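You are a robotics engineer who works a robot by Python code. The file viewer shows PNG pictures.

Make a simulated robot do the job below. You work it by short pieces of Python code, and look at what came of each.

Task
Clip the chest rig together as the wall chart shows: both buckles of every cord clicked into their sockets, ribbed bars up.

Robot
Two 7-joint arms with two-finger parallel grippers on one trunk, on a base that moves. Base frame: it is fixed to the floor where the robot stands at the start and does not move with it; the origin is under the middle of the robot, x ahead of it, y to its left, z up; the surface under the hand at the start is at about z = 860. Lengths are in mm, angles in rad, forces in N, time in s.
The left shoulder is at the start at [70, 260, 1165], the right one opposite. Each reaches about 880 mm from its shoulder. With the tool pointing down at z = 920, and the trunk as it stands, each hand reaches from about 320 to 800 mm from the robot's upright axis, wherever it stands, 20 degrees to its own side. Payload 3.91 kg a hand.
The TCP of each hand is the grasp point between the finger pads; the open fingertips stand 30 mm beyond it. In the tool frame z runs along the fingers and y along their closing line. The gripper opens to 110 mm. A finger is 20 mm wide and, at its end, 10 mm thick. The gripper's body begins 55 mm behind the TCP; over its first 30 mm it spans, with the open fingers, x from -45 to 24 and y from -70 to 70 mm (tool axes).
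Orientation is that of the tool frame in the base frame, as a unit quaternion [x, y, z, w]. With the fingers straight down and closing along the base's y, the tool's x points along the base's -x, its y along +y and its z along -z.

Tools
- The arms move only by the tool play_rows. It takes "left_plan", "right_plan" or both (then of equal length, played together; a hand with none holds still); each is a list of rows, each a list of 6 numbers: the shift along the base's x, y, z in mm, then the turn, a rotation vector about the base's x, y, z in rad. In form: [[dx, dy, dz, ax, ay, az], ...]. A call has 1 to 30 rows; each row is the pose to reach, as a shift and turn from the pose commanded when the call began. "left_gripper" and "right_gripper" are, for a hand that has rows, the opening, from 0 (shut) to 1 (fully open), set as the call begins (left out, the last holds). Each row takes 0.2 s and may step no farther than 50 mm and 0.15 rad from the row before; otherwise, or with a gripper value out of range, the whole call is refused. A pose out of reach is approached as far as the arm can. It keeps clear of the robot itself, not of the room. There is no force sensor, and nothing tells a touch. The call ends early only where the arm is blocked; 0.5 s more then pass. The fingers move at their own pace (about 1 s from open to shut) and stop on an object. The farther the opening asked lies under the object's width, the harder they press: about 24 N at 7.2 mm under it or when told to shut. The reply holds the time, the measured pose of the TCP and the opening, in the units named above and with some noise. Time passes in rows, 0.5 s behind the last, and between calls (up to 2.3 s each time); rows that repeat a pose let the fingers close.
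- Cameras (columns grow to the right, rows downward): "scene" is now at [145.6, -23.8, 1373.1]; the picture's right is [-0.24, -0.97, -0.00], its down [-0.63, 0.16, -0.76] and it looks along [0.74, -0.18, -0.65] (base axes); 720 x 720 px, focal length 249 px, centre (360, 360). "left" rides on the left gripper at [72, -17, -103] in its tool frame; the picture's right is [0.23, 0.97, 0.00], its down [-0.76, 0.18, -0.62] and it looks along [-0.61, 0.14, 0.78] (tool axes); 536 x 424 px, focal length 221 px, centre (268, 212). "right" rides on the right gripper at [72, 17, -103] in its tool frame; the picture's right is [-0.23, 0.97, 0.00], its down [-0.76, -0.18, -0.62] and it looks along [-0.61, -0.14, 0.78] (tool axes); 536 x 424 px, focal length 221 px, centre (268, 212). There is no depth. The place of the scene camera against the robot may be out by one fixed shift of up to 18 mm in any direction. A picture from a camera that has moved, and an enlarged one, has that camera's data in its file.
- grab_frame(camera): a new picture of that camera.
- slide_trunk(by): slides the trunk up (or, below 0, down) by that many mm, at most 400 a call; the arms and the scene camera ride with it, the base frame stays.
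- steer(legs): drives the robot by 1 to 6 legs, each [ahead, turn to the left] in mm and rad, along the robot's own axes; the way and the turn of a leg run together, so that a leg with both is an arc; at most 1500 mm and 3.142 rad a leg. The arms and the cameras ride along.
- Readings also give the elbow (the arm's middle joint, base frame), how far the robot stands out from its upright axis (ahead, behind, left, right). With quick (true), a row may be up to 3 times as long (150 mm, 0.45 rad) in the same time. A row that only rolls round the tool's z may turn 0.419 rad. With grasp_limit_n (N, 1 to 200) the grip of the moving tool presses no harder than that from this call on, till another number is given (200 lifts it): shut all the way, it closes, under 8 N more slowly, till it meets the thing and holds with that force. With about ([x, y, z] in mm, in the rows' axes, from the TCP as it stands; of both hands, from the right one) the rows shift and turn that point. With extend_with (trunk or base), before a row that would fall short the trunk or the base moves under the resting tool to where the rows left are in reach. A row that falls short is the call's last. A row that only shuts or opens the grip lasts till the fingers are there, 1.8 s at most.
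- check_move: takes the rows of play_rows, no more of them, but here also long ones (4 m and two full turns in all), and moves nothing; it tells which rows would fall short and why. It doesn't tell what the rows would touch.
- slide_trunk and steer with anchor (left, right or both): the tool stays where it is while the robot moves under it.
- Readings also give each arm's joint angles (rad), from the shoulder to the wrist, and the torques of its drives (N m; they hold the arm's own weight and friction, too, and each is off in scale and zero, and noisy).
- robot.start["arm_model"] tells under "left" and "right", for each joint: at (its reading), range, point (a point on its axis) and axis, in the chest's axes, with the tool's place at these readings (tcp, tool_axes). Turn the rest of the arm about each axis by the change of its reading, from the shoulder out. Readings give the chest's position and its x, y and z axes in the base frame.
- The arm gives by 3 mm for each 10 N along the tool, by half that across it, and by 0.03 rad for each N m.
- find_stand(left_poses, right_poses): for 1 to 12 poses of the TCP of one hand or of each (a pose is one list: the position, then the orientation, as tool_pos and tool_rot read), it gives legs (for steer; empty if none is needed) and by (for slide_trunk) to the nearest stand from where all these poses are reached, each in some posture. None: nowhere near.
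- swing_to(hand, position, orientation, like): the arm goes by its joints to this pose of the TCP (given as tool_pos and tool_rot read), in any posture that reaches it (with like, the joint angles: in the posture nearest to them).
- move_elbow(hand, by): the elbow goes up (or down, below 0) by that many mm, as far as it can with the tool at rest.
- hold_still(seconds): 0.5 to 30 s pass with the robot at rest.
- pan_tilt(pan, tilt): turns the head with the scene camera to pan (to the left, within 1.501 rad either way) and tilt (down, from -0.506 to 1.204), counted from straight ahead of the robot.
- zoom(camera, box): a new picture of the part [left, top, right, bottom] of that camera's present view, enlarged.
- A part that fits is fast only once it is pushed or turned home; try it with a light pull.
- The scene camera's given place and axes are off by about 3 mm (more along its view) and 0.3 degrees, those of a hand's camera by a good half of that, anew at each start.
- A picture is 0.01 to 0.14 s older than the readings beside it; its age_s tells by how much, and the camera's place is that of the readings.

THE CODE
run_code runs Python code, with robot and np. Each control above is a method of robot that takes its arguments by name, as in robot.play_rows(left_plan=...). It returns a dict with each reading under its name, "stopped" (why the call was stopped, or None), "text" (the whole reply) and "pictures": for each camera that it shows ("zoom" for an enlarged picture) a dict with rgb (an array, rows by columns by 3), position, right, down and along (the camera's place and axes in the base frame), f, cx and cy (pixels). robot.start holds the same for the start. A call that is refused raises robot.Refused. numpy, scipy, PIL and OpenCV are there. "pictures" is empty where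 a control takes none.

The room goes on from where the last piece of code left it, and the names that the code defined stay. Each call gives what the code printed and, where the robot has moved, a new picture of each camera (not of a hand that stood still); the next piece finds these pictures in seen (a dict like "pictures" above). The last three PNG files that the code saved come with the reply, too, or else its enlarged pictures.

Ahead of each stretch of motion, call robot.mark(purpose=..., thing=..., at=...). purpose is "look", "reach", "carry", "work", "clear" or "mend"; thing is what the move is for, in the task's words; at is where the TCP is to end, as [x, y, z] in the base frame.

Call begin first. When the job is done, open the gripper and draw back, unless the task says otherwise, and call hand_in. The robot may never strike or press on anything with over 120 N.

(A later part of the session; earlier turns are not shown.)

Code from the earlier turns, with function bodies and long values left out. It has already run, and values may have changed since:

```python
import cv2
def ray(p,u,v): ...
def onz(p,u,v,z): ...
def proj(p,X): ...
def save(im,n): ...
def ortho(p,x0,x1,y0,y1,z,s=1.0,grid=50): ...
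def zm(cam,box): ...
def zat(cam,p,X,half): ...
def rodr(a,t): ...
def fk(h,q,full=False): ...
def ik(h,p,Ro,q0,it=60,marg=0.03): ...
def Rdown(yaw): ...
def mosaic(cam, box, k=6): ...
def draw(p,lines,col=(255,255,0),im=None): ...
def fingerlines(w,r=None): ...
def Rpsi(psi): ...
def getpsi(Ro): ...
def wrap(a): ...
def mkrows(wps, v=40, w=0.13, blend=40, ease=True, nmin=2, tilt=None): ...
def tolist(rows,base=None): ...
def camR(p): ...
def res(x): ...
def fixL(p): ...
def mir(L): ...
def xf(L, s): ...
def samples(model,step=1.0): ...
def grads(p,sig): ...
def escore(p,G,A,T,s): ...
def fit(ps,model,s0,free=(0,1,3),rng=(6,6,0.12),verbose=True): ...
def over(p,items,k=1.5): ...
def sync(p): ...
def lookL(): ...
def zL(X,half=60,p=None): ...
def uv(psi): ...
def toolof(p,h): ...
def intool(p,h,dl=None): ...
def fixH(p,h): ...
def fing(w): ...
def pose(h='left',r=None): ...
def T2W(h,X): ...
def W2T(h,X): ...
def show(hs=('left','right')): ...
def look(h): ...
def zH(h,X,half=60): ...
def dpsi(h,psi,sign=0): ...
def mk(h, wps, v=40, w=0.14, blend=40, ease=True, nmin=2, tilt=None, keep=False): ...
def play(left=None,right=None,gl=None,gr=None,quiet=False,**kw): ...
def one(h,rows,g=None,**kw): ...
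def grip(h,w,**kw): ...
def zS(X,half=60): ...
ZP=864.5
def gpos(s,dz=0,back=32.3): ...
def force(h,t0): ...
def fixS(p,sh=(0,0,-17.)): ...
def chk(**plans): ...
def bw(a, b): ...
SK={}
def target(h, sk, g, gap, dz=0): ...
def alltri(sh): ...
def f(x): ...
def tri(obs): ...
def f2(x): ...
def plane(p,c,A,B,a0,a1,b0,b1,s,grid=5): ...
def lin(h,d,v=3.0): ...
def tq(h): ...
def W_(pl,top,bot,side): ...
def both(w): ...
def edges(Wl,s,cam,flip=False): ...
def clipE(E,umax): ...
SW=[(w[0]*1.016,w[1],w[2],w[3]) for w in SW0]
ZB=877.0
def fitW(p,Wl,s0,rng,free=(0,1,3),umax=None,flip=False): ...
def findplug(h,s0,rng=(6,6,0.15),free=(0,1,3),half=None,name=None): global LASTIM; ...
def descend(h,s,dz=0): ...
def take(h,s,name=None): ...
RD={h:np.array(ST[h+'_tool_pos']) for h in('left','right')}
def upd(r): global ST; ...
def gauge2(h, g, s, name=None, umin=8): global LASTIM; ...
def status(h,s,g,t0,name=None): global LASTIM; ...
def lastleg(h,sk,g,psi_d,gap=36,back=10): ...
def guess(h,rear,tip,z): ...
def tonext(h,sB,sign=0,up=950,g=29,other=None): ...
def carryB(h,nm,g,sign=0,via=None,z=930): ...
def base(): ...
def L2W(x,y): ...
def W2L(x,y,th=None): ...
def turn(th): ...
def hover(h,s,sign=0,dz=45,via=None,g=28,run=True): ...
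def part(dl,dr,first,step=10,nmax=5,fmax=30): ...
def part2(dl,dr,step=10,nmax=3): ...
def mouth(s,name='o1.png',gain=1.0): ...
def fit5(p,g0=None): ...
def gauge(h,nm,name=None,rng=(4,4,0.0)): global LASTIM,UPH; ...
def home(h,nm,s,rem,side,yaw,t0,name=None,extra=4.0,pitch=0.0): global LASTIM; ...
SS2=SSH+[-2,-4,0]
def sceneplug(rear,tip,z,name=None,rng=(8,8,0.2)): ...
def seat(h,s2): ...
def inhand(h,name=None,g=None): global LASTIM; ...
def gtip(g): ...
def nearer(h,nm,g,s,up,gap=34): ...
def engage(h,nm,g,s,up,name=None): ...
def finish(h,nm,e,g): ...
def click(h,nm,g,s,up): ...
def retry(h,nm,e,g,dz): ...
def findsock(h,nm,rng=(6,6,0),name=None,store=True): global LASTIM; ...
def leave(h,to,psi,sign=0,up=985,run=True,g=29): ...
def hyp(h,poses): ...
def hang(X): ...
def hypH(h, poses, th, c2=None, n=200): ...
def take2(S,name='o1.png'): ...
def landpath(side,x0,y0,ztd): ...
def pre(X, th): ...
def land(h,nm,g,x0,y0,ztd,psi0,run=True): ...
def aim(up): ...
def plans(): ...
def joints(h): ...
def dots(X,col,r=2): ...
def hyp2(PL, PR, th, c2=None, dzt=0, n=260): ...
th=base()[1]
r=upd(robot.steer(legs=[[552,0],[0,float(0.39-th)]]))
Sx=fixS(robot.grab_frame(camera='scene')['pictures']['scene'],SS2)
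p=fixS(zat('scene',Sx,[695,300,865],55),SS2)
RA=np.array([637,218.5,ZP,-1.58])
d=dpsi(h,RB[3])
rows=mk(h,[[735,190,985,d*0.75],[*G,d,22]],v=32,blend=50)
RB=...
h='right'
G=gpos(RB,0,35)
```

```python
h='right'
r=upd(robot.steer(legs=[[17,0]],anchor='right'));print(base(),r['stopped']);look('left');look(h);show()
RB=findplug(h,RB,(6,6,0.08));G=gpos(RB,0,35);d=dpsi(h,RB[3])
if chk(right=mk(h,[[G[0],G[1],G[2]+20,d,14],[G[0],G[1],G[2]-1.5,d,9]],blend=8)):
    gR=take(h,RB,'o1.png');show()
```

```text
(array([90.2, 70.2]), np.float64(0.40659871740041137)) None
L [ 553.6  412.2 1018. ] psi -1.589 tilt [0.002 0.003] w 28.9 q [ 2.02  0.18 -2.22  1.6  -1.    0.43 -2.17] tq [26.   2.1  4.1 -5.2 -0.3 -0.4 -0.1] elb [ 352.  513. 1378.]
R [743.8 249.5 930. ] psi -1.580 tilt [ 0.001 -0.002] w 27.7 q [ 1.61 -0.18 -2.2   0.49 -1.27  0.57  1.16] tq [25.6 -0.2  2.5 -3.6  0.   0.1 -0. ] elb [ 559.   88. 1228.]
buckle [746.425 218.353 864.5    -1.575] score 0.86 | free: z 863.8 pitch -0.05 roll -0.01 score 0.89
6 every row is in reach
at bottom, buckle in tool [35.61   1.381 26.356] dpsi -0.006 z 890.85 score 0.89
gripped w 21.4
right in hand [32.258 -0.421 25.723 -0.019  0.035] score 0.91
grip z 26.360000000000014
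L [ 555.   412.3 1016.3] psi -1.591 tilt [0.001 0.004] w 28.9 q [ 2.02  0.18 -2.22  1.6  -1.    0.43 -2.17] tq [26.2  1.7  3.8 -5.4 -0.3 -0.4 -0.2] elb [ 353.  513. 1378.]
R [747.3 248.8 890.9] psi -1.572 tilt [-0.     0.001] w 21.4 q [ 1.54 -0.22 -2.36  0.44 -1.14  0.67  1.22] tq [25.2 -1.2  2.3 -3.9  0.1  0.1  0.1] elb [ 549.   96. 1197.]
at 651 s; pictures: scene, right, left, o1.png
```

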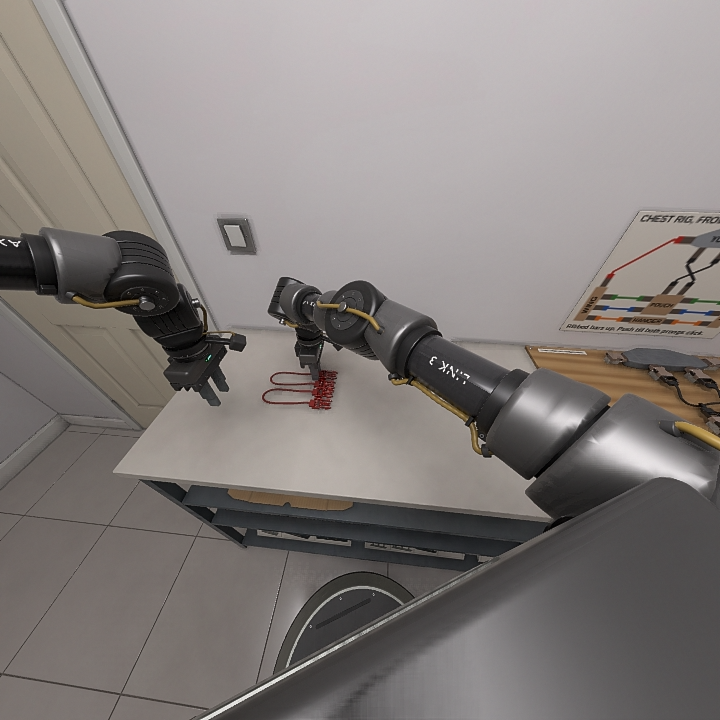

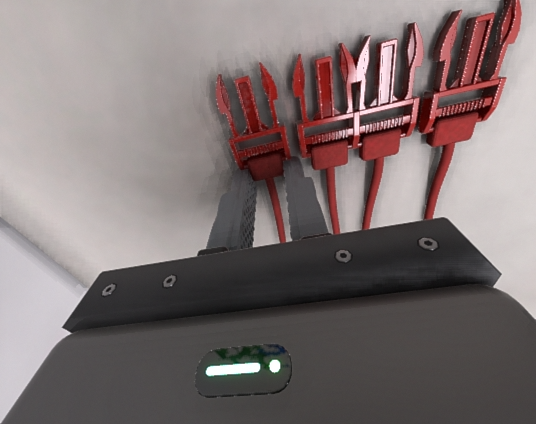

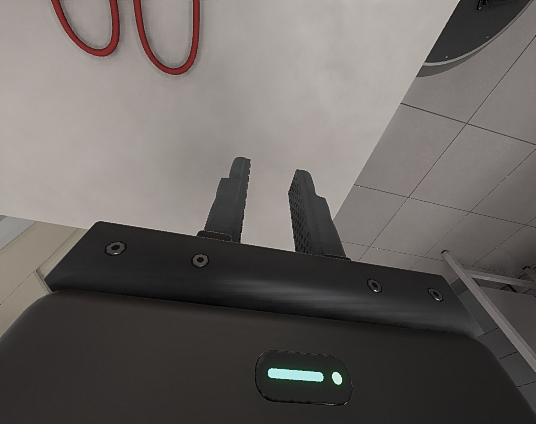

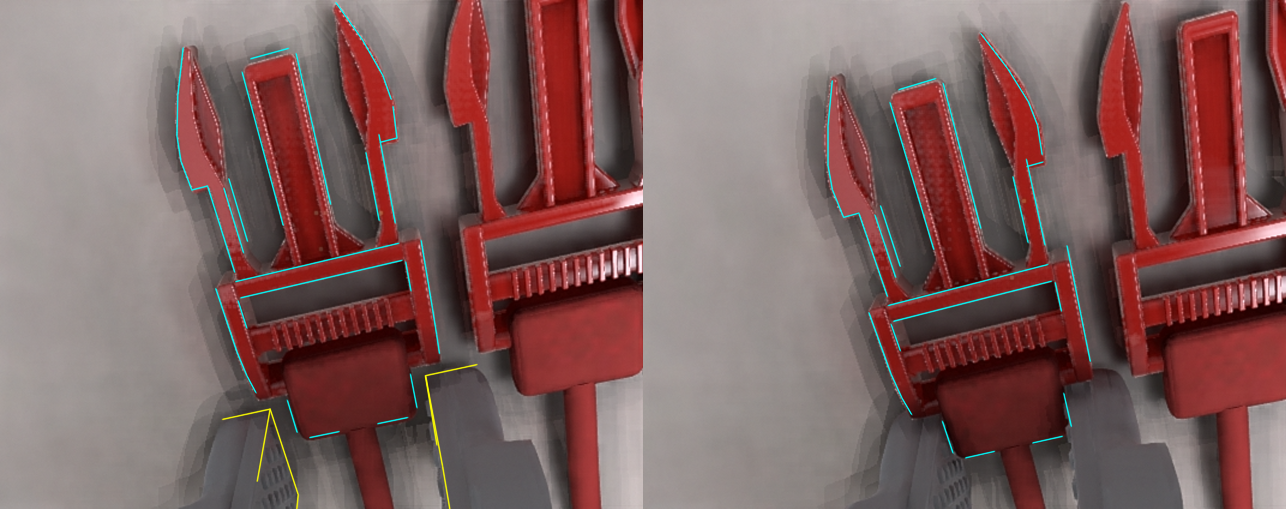

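```python
look('left');look('right')
RA=np.array([639,218.3,ZP,-1.575]);G=gpos(RA,42,35);d=dpsi('left',RA[3])
rr=mk('right',[[748,238,912,0,12],[765,150,935,0.05],[760,65,950,0.15]],v=22,blend=[12,40])
rl=mk('left',[[575,365,1005,0,9],[*G,d,18]],blend=30)
print(len(rl),len(rr))
if chk(left=rl,right=rr):
    robot.mark(purpose='reach',thing='free buckle of the near red cord',at=list(gpos(RA)))
    play(rl,rr,gl=28);look('left');look('right')
    RA=findplug('left',RA,(8,8,0.15),name='o2.png')
    G=gpos(RA,0,35);d=dpsi('left',RA[3])
    if chk(left=mk('left',[[G[0],G[1],G[2]+20,d,14],[G[0],G[1],G[2]-1.5,d,9]],blend=8)): print('ok')
```

```text
16 12
16 every row is in reach
t 654.5
L [640.2 253.3 931.7] psi -1.579 tilt [-0.001  0.004] w 28.0 q [ 1.73 -0.29 -2.17  0.98 -1.09  0.48 -2.21] tq [27.1  2.9  2.7 -5.5 -0.2 -0.3 -0.2] elb [ 431.  354. 1272.]
R [762.1  65.3 950.4] psi -1.429 tilt [-0.     0.006] w 21.4 q [ 1.75  0.43 -2.06  1.31 -1.22  0.26  1.15] tq [23.9 -1.   6.5 -1.  -0.1  0.1 -0. ] elb [ 632. -123. 1290.]
buckle [638.087 218.614 864.5    -1.578] score 0.99 | free: z 865.7 pitch -0.03 roll -0.01 score 1.05
6 every row is in reach
ok
at 654 s; pictures: scene, right, left, o2.png
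```

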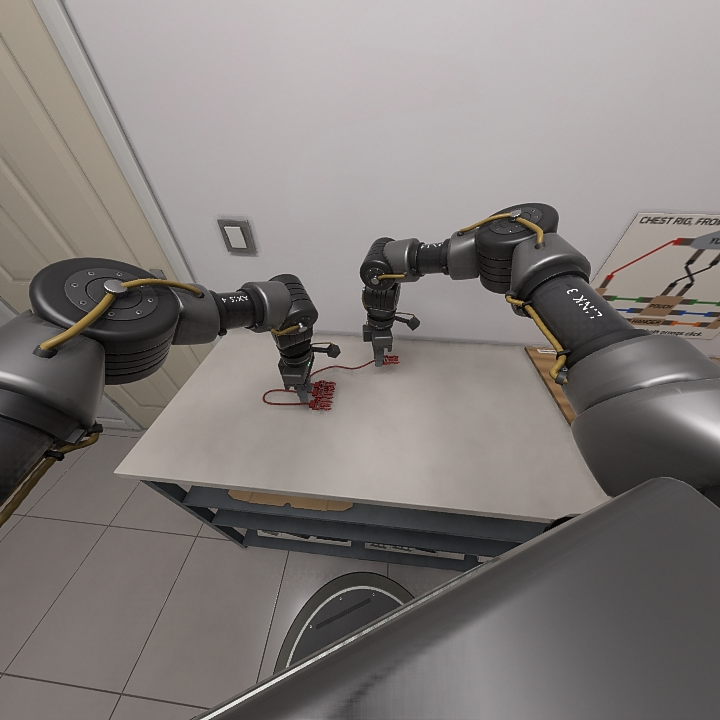

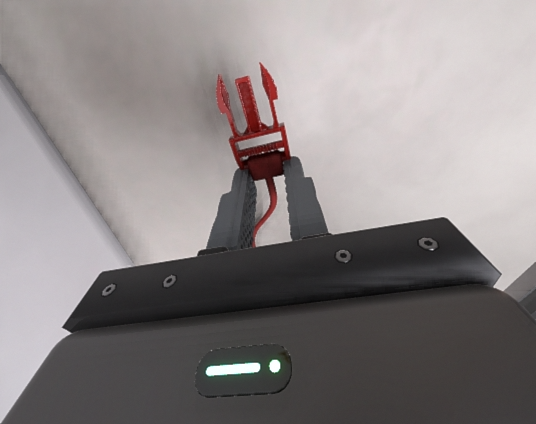

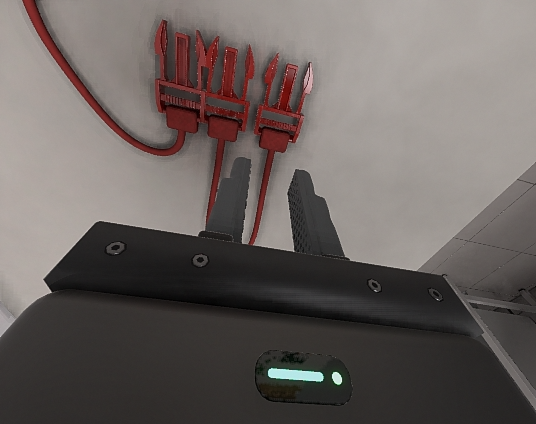

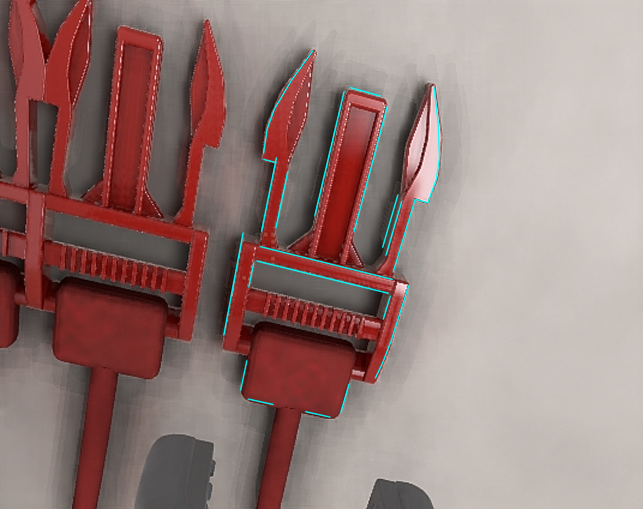

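```python
gL=take('left',RA,'o1.png')
DZ=165;XL=np.r_[L2W(490,290),1312];XR=np.r_[L2W(490,-290),1312];print(XL,XR)
WL=[[620,290,1130,0.7],[545,385,1235,2.2],[*XL,3.58]];WR=[[745,60,1165,0.05],[700,40,1245,0.12],[*XR,0.24]]
look('left');look('right')
sh=lambda W:[[a[0],a[1],a[2]-DZ,a[3]] for a in W]
ok=chk(left=mk('left',sh(WL),v=24,w=0.145,blend=60),right=mk('right',sh(WR),v=9.5,blend=60))
if ok and abs(gL[0]-32.3)<2.2 and gL[2]<28:
    robot.mark(purpose='carry',thing='both red cords, wedged together',at=list(XR))
    r=upd(robot.slide_trunk(by=DZ));print(r['stopped']);look('left');look('right');show()
    rl=mk('left',WL,v=24,w=0.145,blend=60);rr=mk('right',WR,v=9.5,blend=60);print(len(rl),len(rr))
    if chk(left=rl,right=rr):
        play(rl,rr);look('left');look('right')
        save(zS([530,260,1180],200)['rgb'],'o2.png')
```

```text
at bottom, buckle in tool [33.423  0.33  28.59 ] dpsi -0.010 z 893.22 score 1.02
gripped w 21.2
left in hand [33.27   0.516 25.407  0.029  0.025] score 1.09
grip z 26.190000000000055
[ 425.202  529.015 1312.   ] [ 654.536   -3.72  1312.   ]
28 every row is in reach
None
L [ 639.9  251.4 1055.8] psi -1.572 tilt [ 0.002 -0.004] w 21.2 q [ 1.65 -0.31 -2.18  0.92 -1.08  0.42 -2.23] tq [27.   2.4  2.9 -5.1 -0.4 -0.3 -0.2] elb [ 431.  348. 1402.]
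R [ 761.    65.5 1113.6] psi -1.429 tilt [0.002 0.   ] w 21.4 q [ 1.76  0.43 -2.05  1.32 -1.22  0.27  1.15] tq [24.4 -0.8  6.7 -1.3 -0.1  0.1 -0.1] elb [ 633. -126. 1449.]
27 28
28 every row is in reach
t 667.2
L [ 426.5  527.7 1310.4] psi 2.008 tilt [0.003 0.001] w 21.1 q [ 2.34  0.61 -2.17  1.91 -1.27  0.54  1.23] tq [21.  -3.1  4.6 -5.4 -0.4 -0.4 -0.2] elb [ 197.  614. 1612.]
R [ 654.1   -4.6 1313.4] psi -1.187 tilt [-0.003 -0.005] w 21.4 q [ 2.36  0.62 -2.18  1.92 -1.26  0.55  1.21] tq [16.5 -5.4  6.6 -2.7 -0.2 -0.  -0. ] elb [ 553. -226. 1609.]
at 671 s; pictures: scene, right, left, o1.png, o2.png
```

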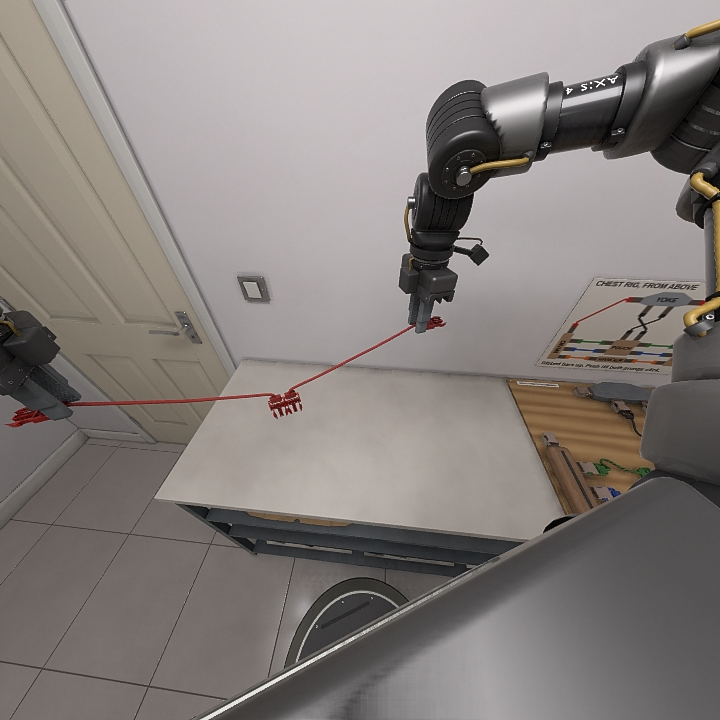

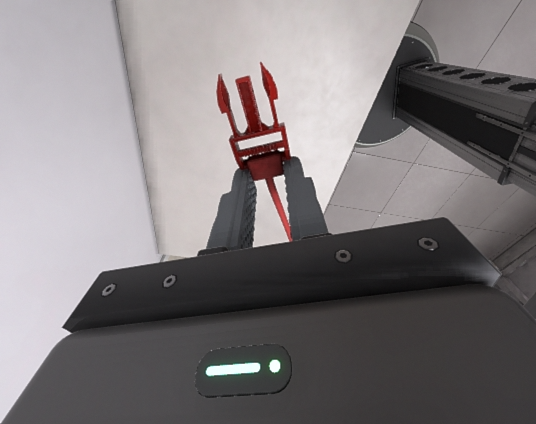

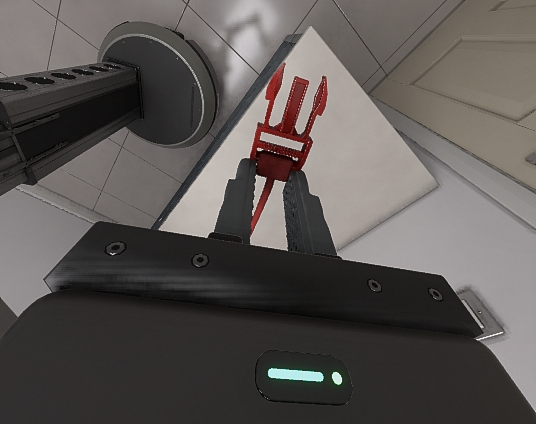

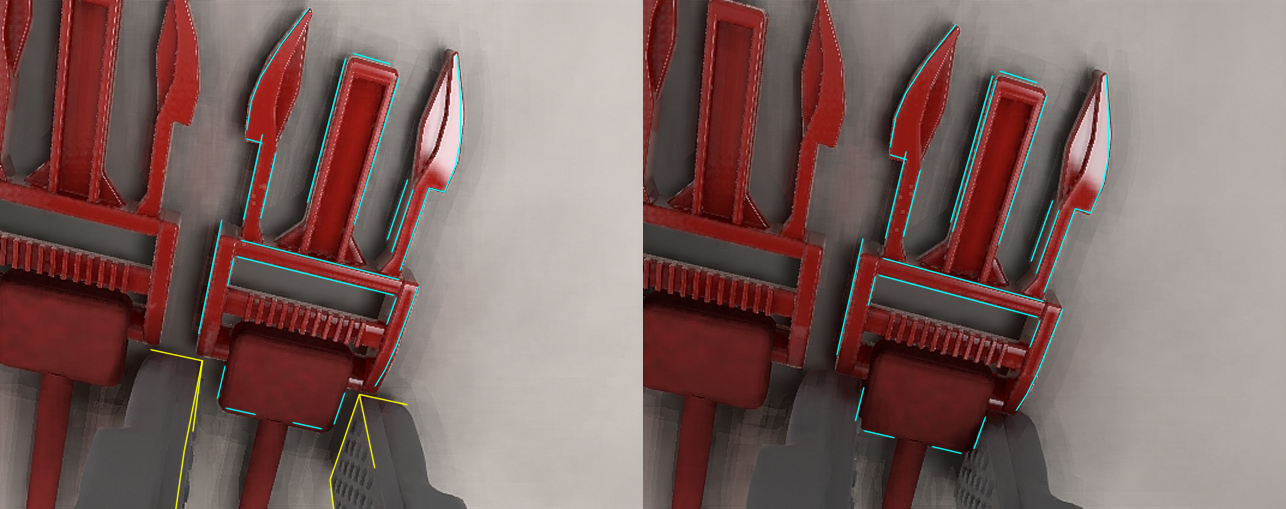

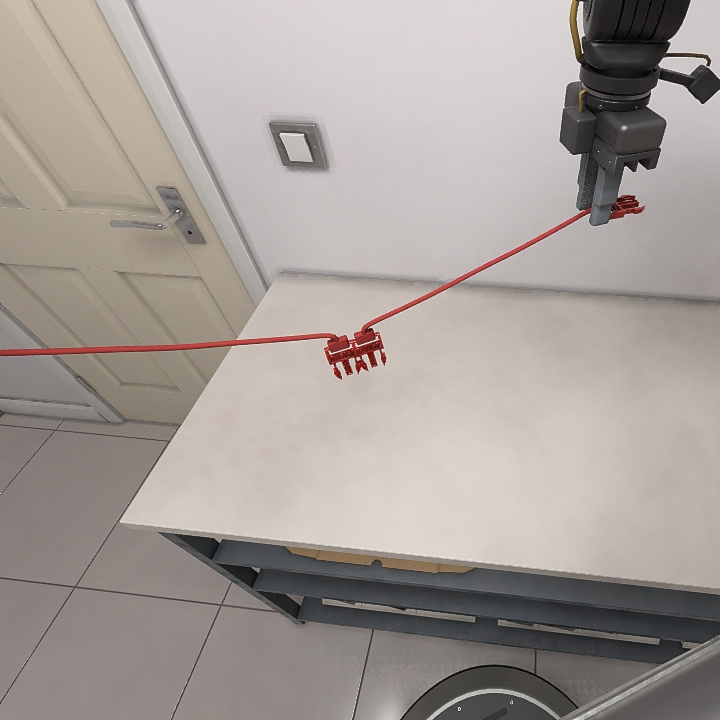

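```python
u=RD['left']-RD['right'];u[2]=0;u/=np.linalg.norm(u)
robot.mark(purpose='work',thing='pull the wedged red buckles apart',at=list(RD['right']-42*u))
ok=part(.5*u,-.5*u,62,step=13,nmax=5,fmax=27);print(ok);show()
```

```text
9 every row is in reach
distance 634 tension 11.5 21.4 21.4
2 every row is in reach
distance 644 tension 18.5 21.4 21.4
2 every row is in reach
distance 669 tension -1.3 21.4 21.4
True
L [ 406.8  569.1 1312.8] psi 2.010 tilt [0.003 0.001] w 21.4 q [ 2.39  0.69 -2.24  1.89 -1.29  0.54  1.1 ] tq [20.8 -4.4  4.5 -5.7 -0.5 -0.2 -0.1] elb [ 169.  626. 1611.]
R [ 672.6  -45.1 1313.8] psi -1.189 tilt [-0.004 -0.002] w 21.4 q [ 2.4   0.69 -2.26  1.89 -1.28  0.55  1.09] tq [16.7 -6.6  6.5 -2.9  0.   0.1 -0.1] elb [ 551. -258. 1610.]
at 678 s; pictures: scene, right, left
```

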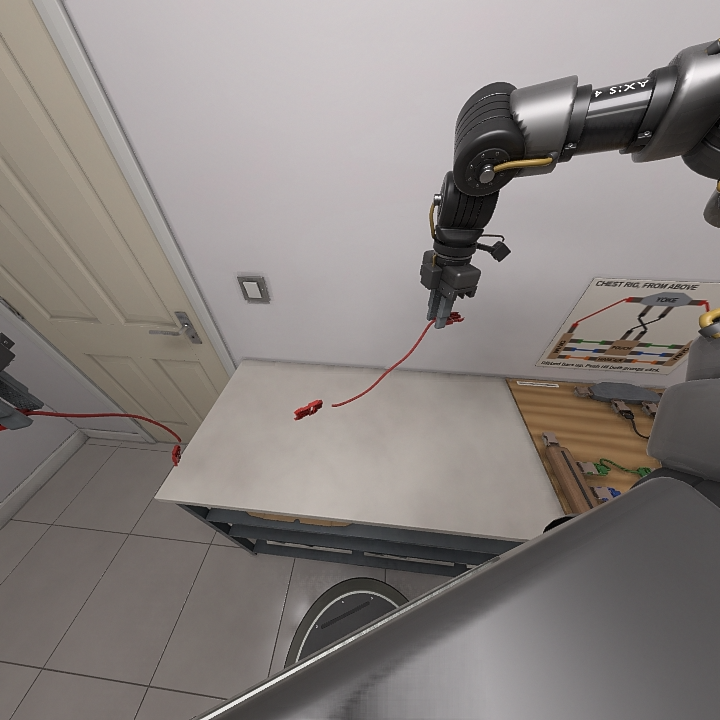

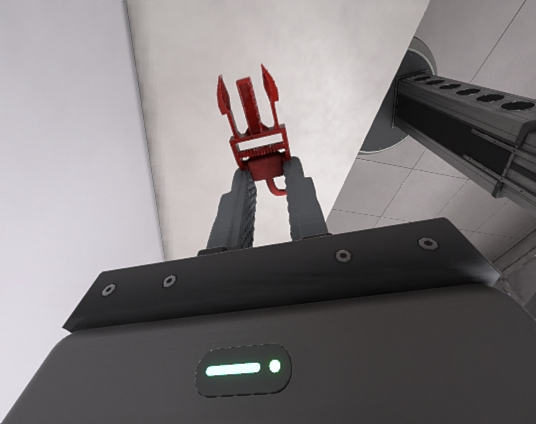

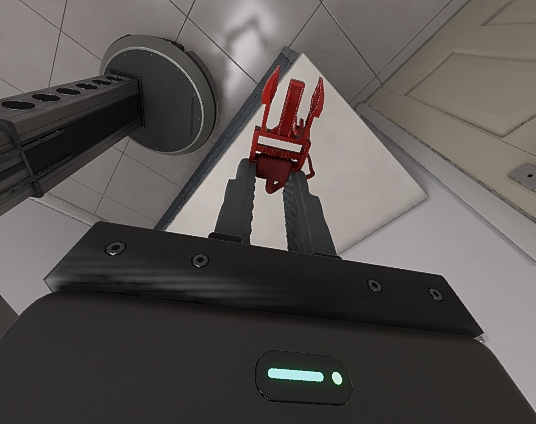

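```python
look('left');look('right');gL=inhand('left');gR=inhand('right')
a=hang(pose('right')[0][:2]-13*uv(-1.19)[0][:2]);b=hang(pose('left')[0][:2]-13*uv(2.0)[0][:2]);save(np.hstack([a,b]),'o1.png')
save(robot.grab_frame(camera='scene')['pictures']['scene']['rgb'],'o2.png')
```

```text
left in hand [31.776 -0.053 24.42   0.002 -0.029] score 1.51
right in hand [31.993 -0.045 24.609 -0.004  0.   ] score 1.57
at 695 s; pictures: o1.png, o2.png
```

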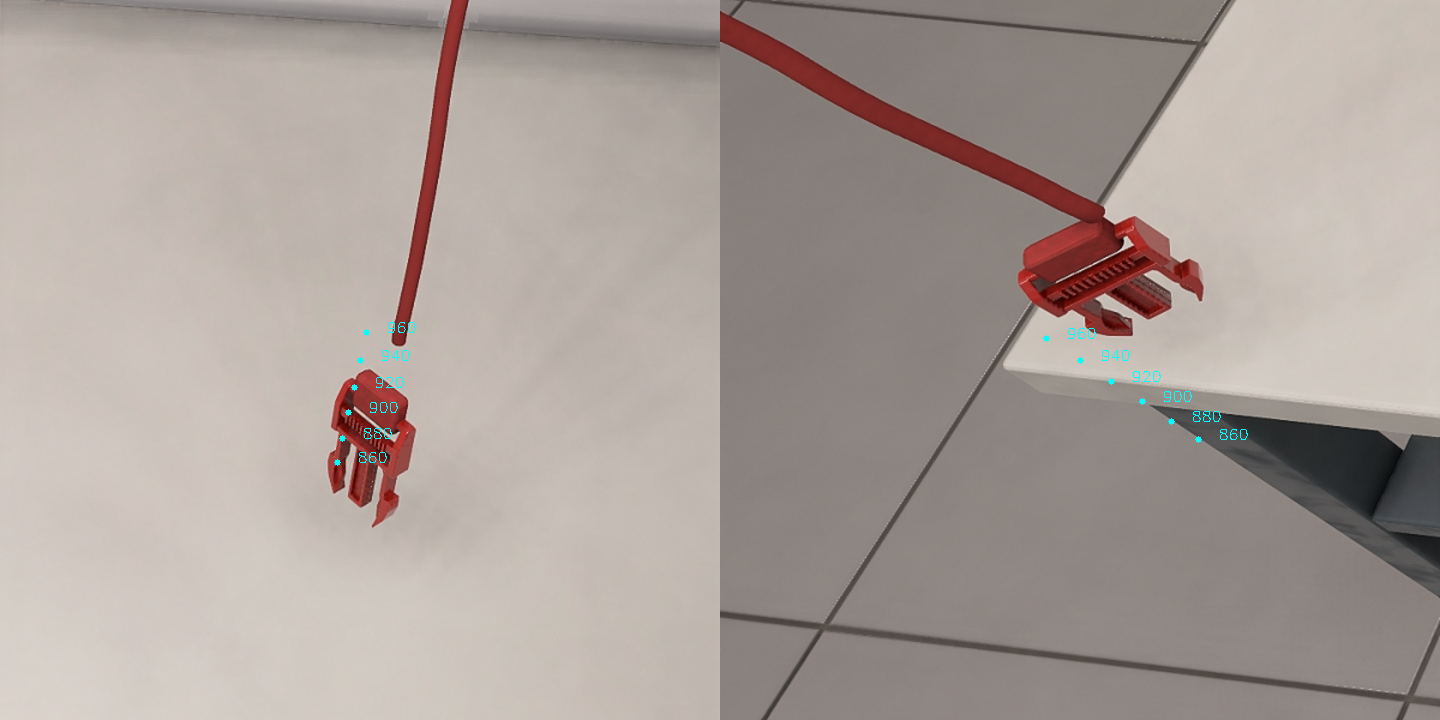

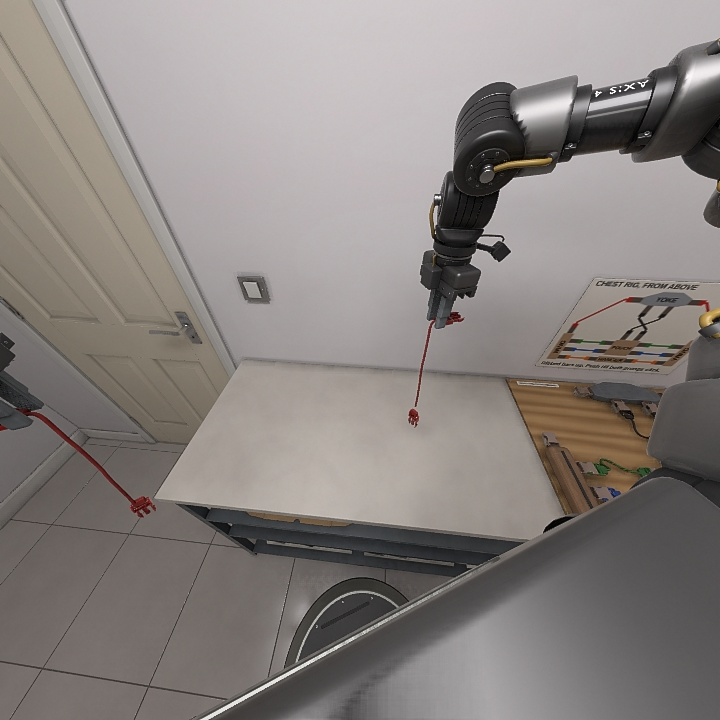

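```python
c,th=base();tgt=np.array([58,-600]);v=c-tgt;hd=np.arctan2(v[1],v[0]);L=np.linalg.norm(v);print(c,th,hd,L)
robot.mark(purpose='carry',thing='both red cords to the rig',at=[640,-720,1313])
r=upd(robot.steer(legs=[[0,float(hd-th)],[-float(L+6),0],[0,float(0.4-hd)]]));print(base(),r['stopped'])
look('left');look('right');show()
```

```text
[90.7 69. ] 0.4065068695085787 1.5219562736696381 669.7986936386185
(array([  53.6, -601.2]), np.float64(0.38427587999081436)) None
L [ 383.6 -108.7 1311.6] psi 1.986 tilt [0.003 0.001] w 21.4 q [ 2.38  0.69 -2.24  1.89 -1.3   0.54  1.1 ] tq [20.1 -5.8  4.2 -5.8 -0.3 -0.3 -0.2] elb [ 148.  -46. 1608.]
R [ 635.5 -730.1 1313.1] psi -1.210 tilt [-0.005 -0.002] w 21.4 q [ 2.4   0.69 -2.26  1.88 -1.29  0.55  1.08] tq [16.7 -6.7  6.6 -3.  -0.  -0.  -0. ] elb [ 508. -938. 1610.]
at 707 s; pictures: scene, right, left
```

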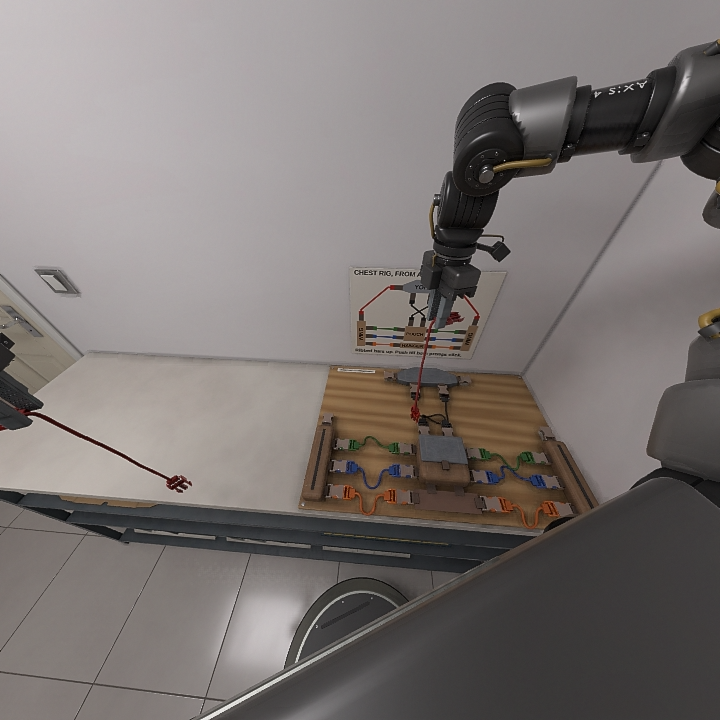

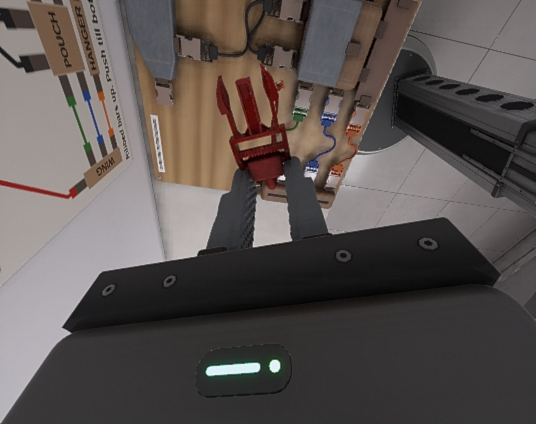

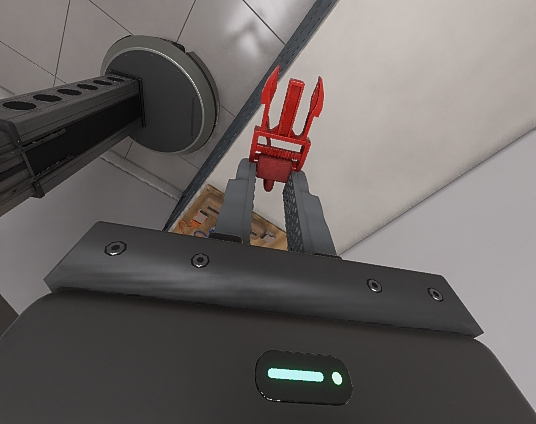

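```python
h='right';look(h)
PATH=[[730,-943,1290,-1.6],[730,-948,1235,-1.6],[735,-1000,1215,-1.7],[752,-1060,1150,-2.0],[760,-1105,1050,-2.5],[742,-1132,965,-3.0],[715,-1141,930,-3.18],[705,-1154,918,-3.18],[666,-1152,918,-3.18]]
hyp(h,PATH)
p0=pose(h)[0];rows=mk(h,[[730,-943,1296,dpsi(h,-1.6)]],v=16.2);print(len(rows))
if chk(right=rows):
    robot.mark(purpose='carry',thing='right red cord to the corner of the board',at=[730,-943,1296])
    one(h,rows);look(h)
    save(hang(pose(h)[0][:2]+[0,13]),'o1.png')
```

```text
every row is in reach
17
17 every row is in reach
t 716.4
R [ 729.7 -944.6 1294.6] psi -1.596 tilt [-0.001  0.004] w 21.4 q [ 2.42  0.9  -2.56  1.36 -1.42  0.53  0.66] tq [ 16.7 -12.3   6.6  -2.4  -0.    0.1  -0.1] elb [  496. -1008.  1565.]
at 718 s; pictures: scene, right, o1.png
```

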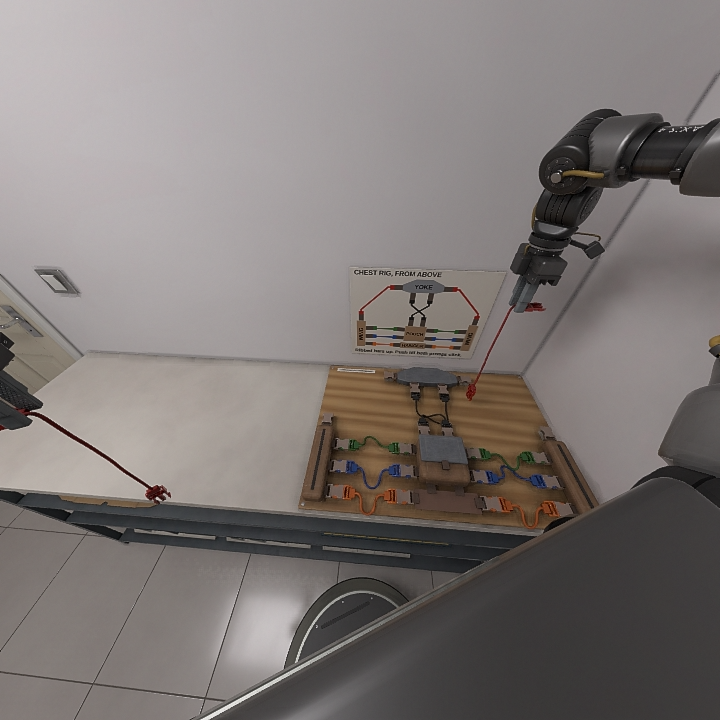

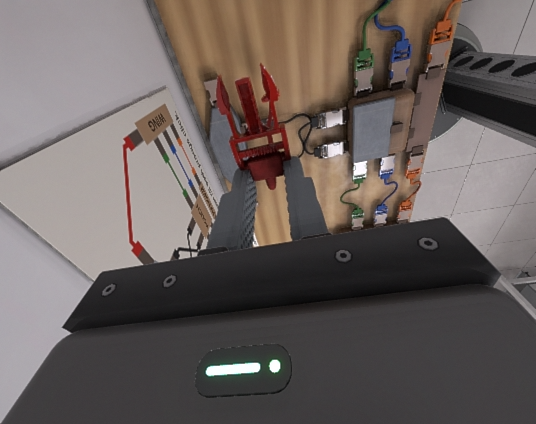

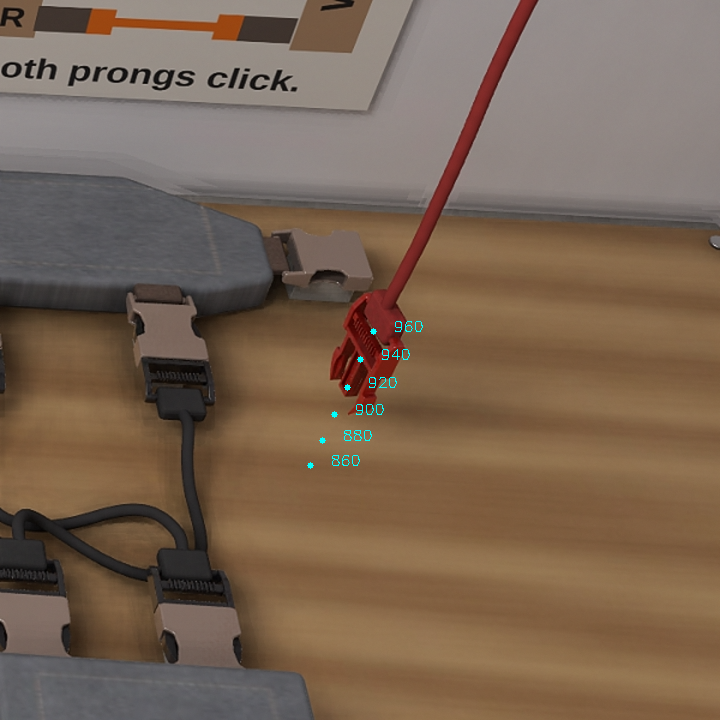

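```python
h='right';look(h)
a=hang(pose(h)[0][:2]+[0,13]);b=zH(h,T2W(h,[-10,0,350]),20)['rgb'];save(np.hstack([a,cv2.resize(b,(910,720))]),'o1.png')
```

```text
at 718 s; pictures: o1.png
```

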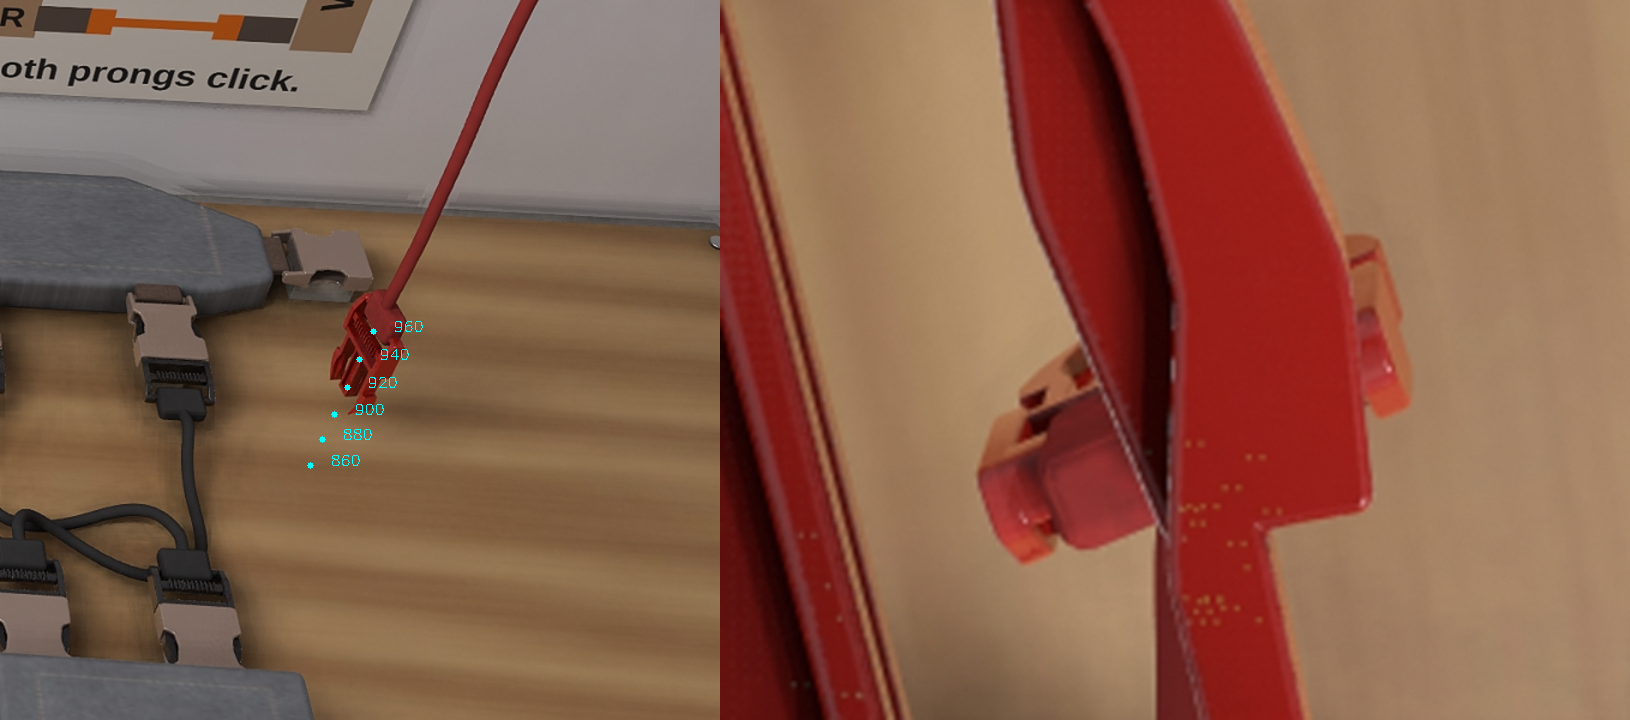

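```python
h='right';look(h);ps=getpsi(pose(h)[1])
W=[[730,-944,1256,-1.6-ps,10],[730,-948,1239,-1.6-ps,4],[733,-998,1220,-1.68-ps,12],[748,-1058,1155,-1.95-ps,19],[757,-1100,1055,-2.45-ps,21],[745,-1118,985,-2.9-ps,18]]
rows=mk(h,W,v=20,blend=[4,8,25,30,30])
if chk(right=rows):
    robot.mark(purpose='carry',thing='right red cord to the wing, laying its free buckle down ribs up',at=[707,-1154,918])
    one(h,rows);look(h)
    save(zS([740,-1060,900],60)['rgb'],'o1.png')
    findsock(h,'WTR',store=False,name='o2.png')
```

```text
28 every row is in reach
t 724.3
R [  745.3 -1117.8   986.3] psi -2.907 tilt [ 0.003 -0.006] w 21.4 q [ 1.36  1.02 -2.1   0.59 -1.02  0.5   1.47] tq [16.4  4.3  3.  -3.  -0.1  0.1 -0. ] elb [  530. -1022.  1336.]
WTR [  632.554 -1157.505   893.5       3.1  ] 0.07
at 724 s; pictures: scene, right, o1.png, o2.png
```

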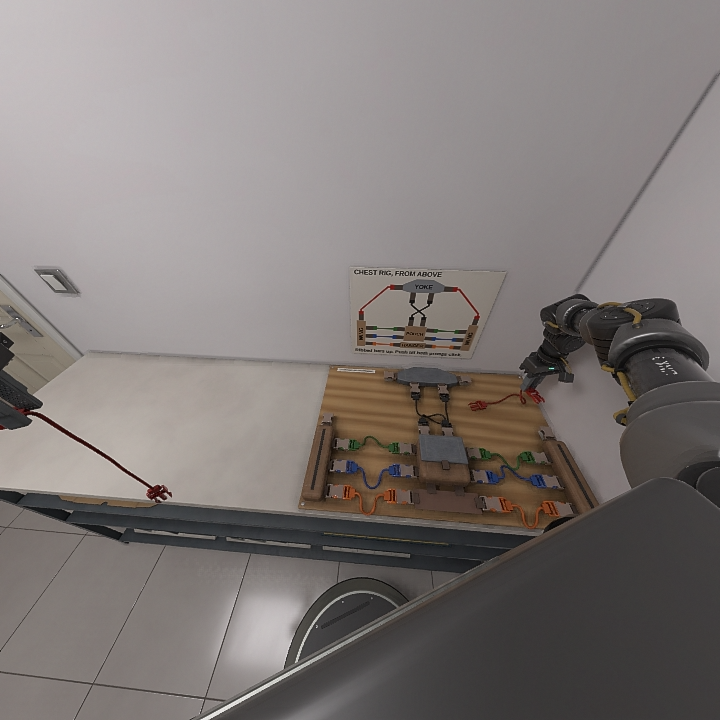

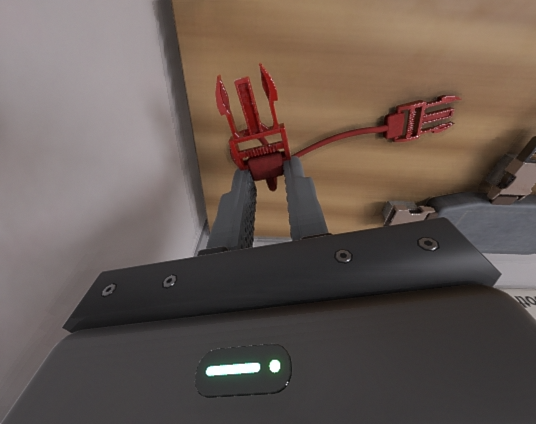

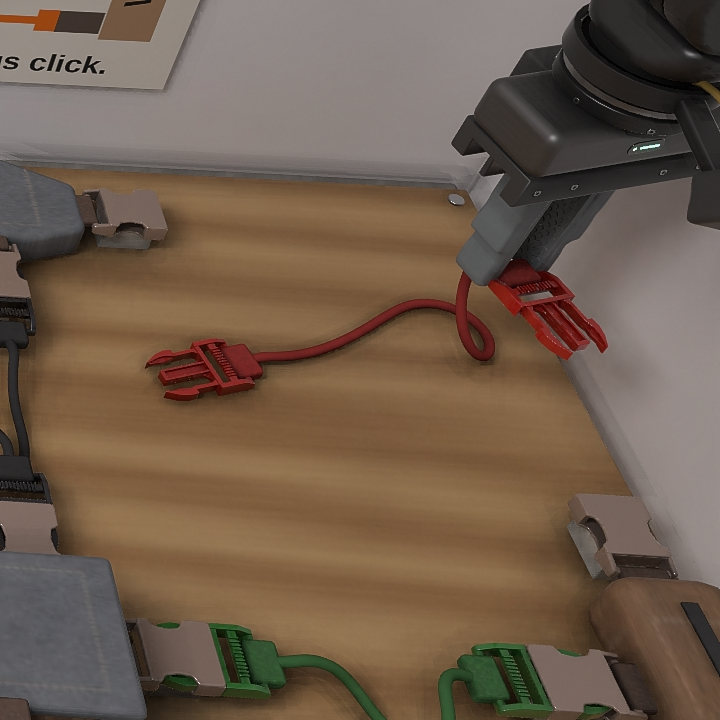

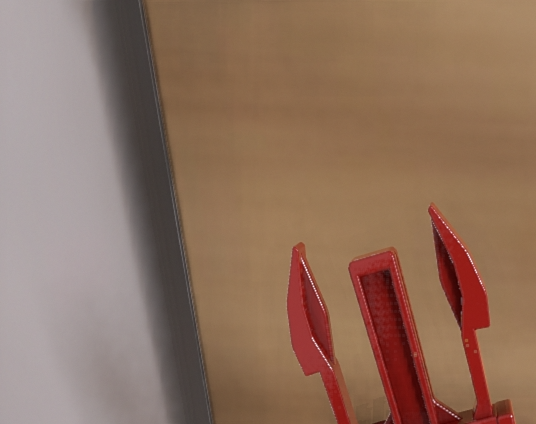

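```python
h='right';look(h)
sB=findplug(h,guess(h,(386,128),(457,111),ZB),(10,10,0.2))
pc=zH(h,[909,-1221,930],55);im=cv2.resize(pc['rgb'],None,fx=2,fy=2).copy()
for (cx,cy),col in(((909,-1221.5),(0,255,0)),((909,-1216.5),(255,0,0)),((909,-1226.5),(0,0,255))):
    for z in range(800,1100,15):
        u_,v_=(proj(pc,[cx,cy,z])*2).astype(int);cv2.circle(im,(u_,v_),2,col,-1)
for X in([884,-1197.4,872],[901.6,-1202.7,860]):
    u_,v_=(proj(pc,X)*2).astype(int);cv2.circle(im,(u_,v_),3,(255,255,0),-1)
save(im,'o1.png');print(pc['position'])
Sx=fixS(robot.grab_frame(camera='scene')['pictures']['scene'],SS2)
ps_=fixS(zat('scene',Sx,[909,-1221,1500],45),SS2);im=ps_['rgb'].copy()
for (cx,cy),col in(((909,-1221.5),(0,255,0)),((909,-1216.5),(255,0,0)),((909,-1226.5),(0,0,255))):
    for z in range(1300,1700,20):
        u_,v_=(proj(ps_,[cx,cy,z])).astype(int);cv2.circle(im,(u_,v_),1,col,-1)
save(im,'o2.png')
p=fixS(zat('scene',Sx,SK['WTR'][:3],24),SS2);s,E,sc=fitW(p,SW,SK['WTR'],(10,10,0),(0,1));print('scene WTR',s[:4],sc)
```

```text
length 59.42388827754047
buckle [ 729.85  -979.443  877.       1.83 ] score 0.93 | free: z 876.9 pitch -0.03 roll 0.00 score 0.98
[  670.178 -1118.625  1087.398]
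scene WTR [  639.5   -1148.747   893.5       3.102] 0.6481030769489263
at 724 s; pictures: o1.png, o2.png
```

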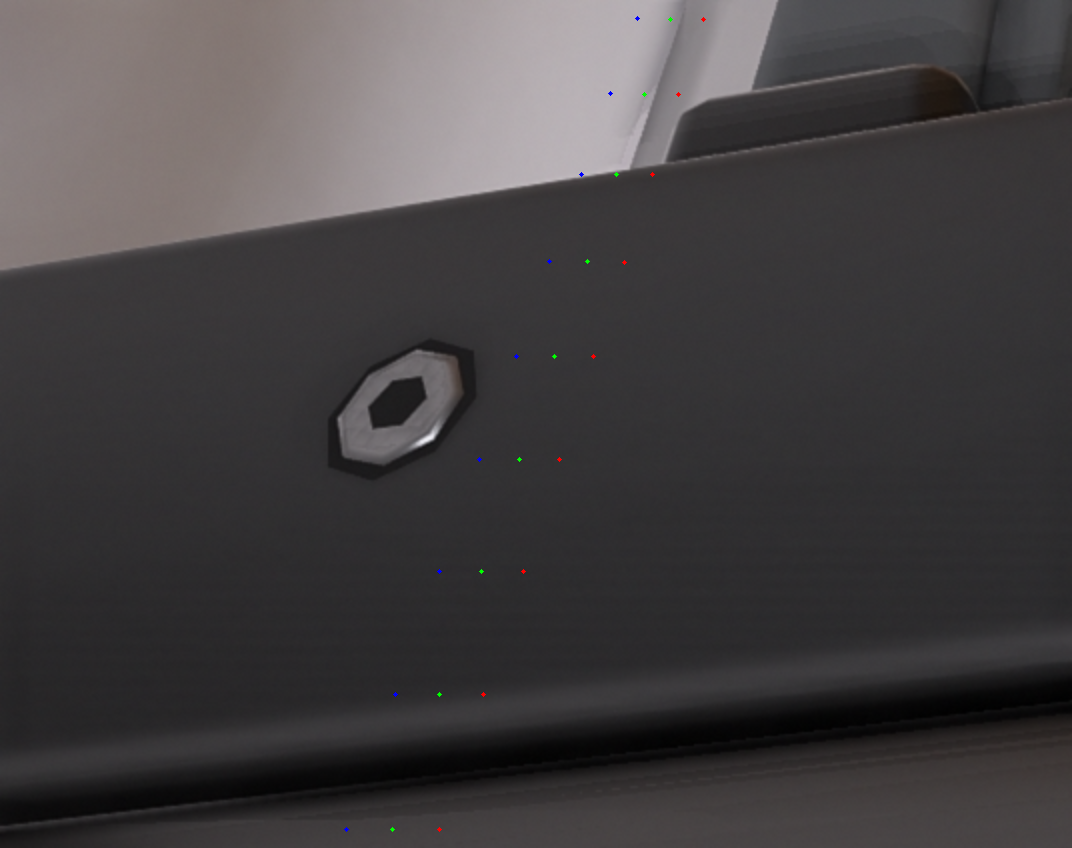

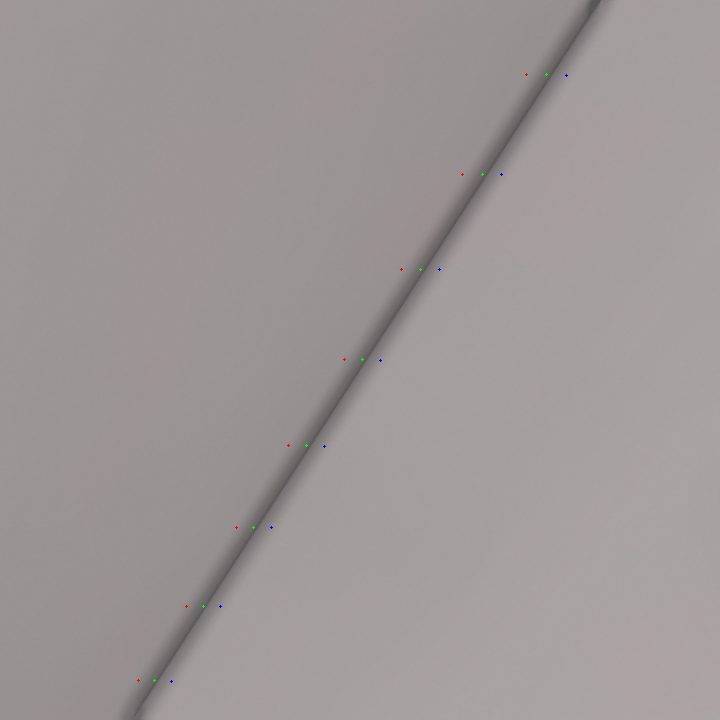

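```python
h='right';gR=inhand(h);g=gtip(gR);SK['WTR'][:2]=[639.3,-1152]
sk=SK['WTR'].copy();U,V=uv(sk[3]);AW=-V if V[1]<0 else V;print(U,V,AW)   # AW: away from the wall
sk[:3]+=6.5*AW
d=dpsi(h,sk[3]+g[3]);LL=lastleg(h,sk,g,d,back=10);print(np.round(LL,2))
rows=mk(h,[[LL[0][0]+6,LL[0][1]+6,950,d*0.9,14]]+LL[1:],v=14,blend=[15,6],tilt=(0.02,0))
if chk(right=rows):
    t0=tq(h);one(h,rows);print('force',force(h,t0))
    g_,s_,tip=gauge(h,'WTR','o1.png',rng=(5,5,0));u2=gauge2(h,g_,s_,'o2.png')
    save(zS([700,-1170,960],40)['rgb'],'o3.png')
```

```text
right in hand [31.856 -0.49  25.355 -0.02   0.01 ] score 1.10
[-0.999  0.042  0.   ] [-0.042 -0.999  0.   ] [ 0.042  0.999 -0.   ]
[[  717.36 -1148.89   935.18    -0.3     12.  ]
 [  717.36 -1148.89   919.18    -0.3      7.  ]
 [  707.37 -1148.47   919.18    -0.3      4.  ]]
12 every row is in reach
t 727.3
R [  709.2 -1147.9   920.8] psi 3.094 tilt [0.032 0.003] w 21.4 q [ 1.11  1.01 -1.94  0.48 -0.94  0.48  1.69] tq [12.7 13.   1.8 -4.1 -0.7 -0.4  0.2] elb [  516. -1026.  1283.]
force [-7.168 -6.731  5.089]
WTR: g [31.854 -0.585 25.291 -0.02   0.009] (0.90) | socket [  639.1 -1151.7] (0.70, yaw -0.001) z by size 892.7 | tip along -5.3 side -6.2 UP 2.0 yaw 0.010 | tcp z 920.2/920.8
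   scene: socket score 0.72 shift [-1.8 -7.1], prongs up 2.7 (score 0.68, median 0.39)
at 728 s; pictures: scene, right, o1.png, o2.png, o3.png
```

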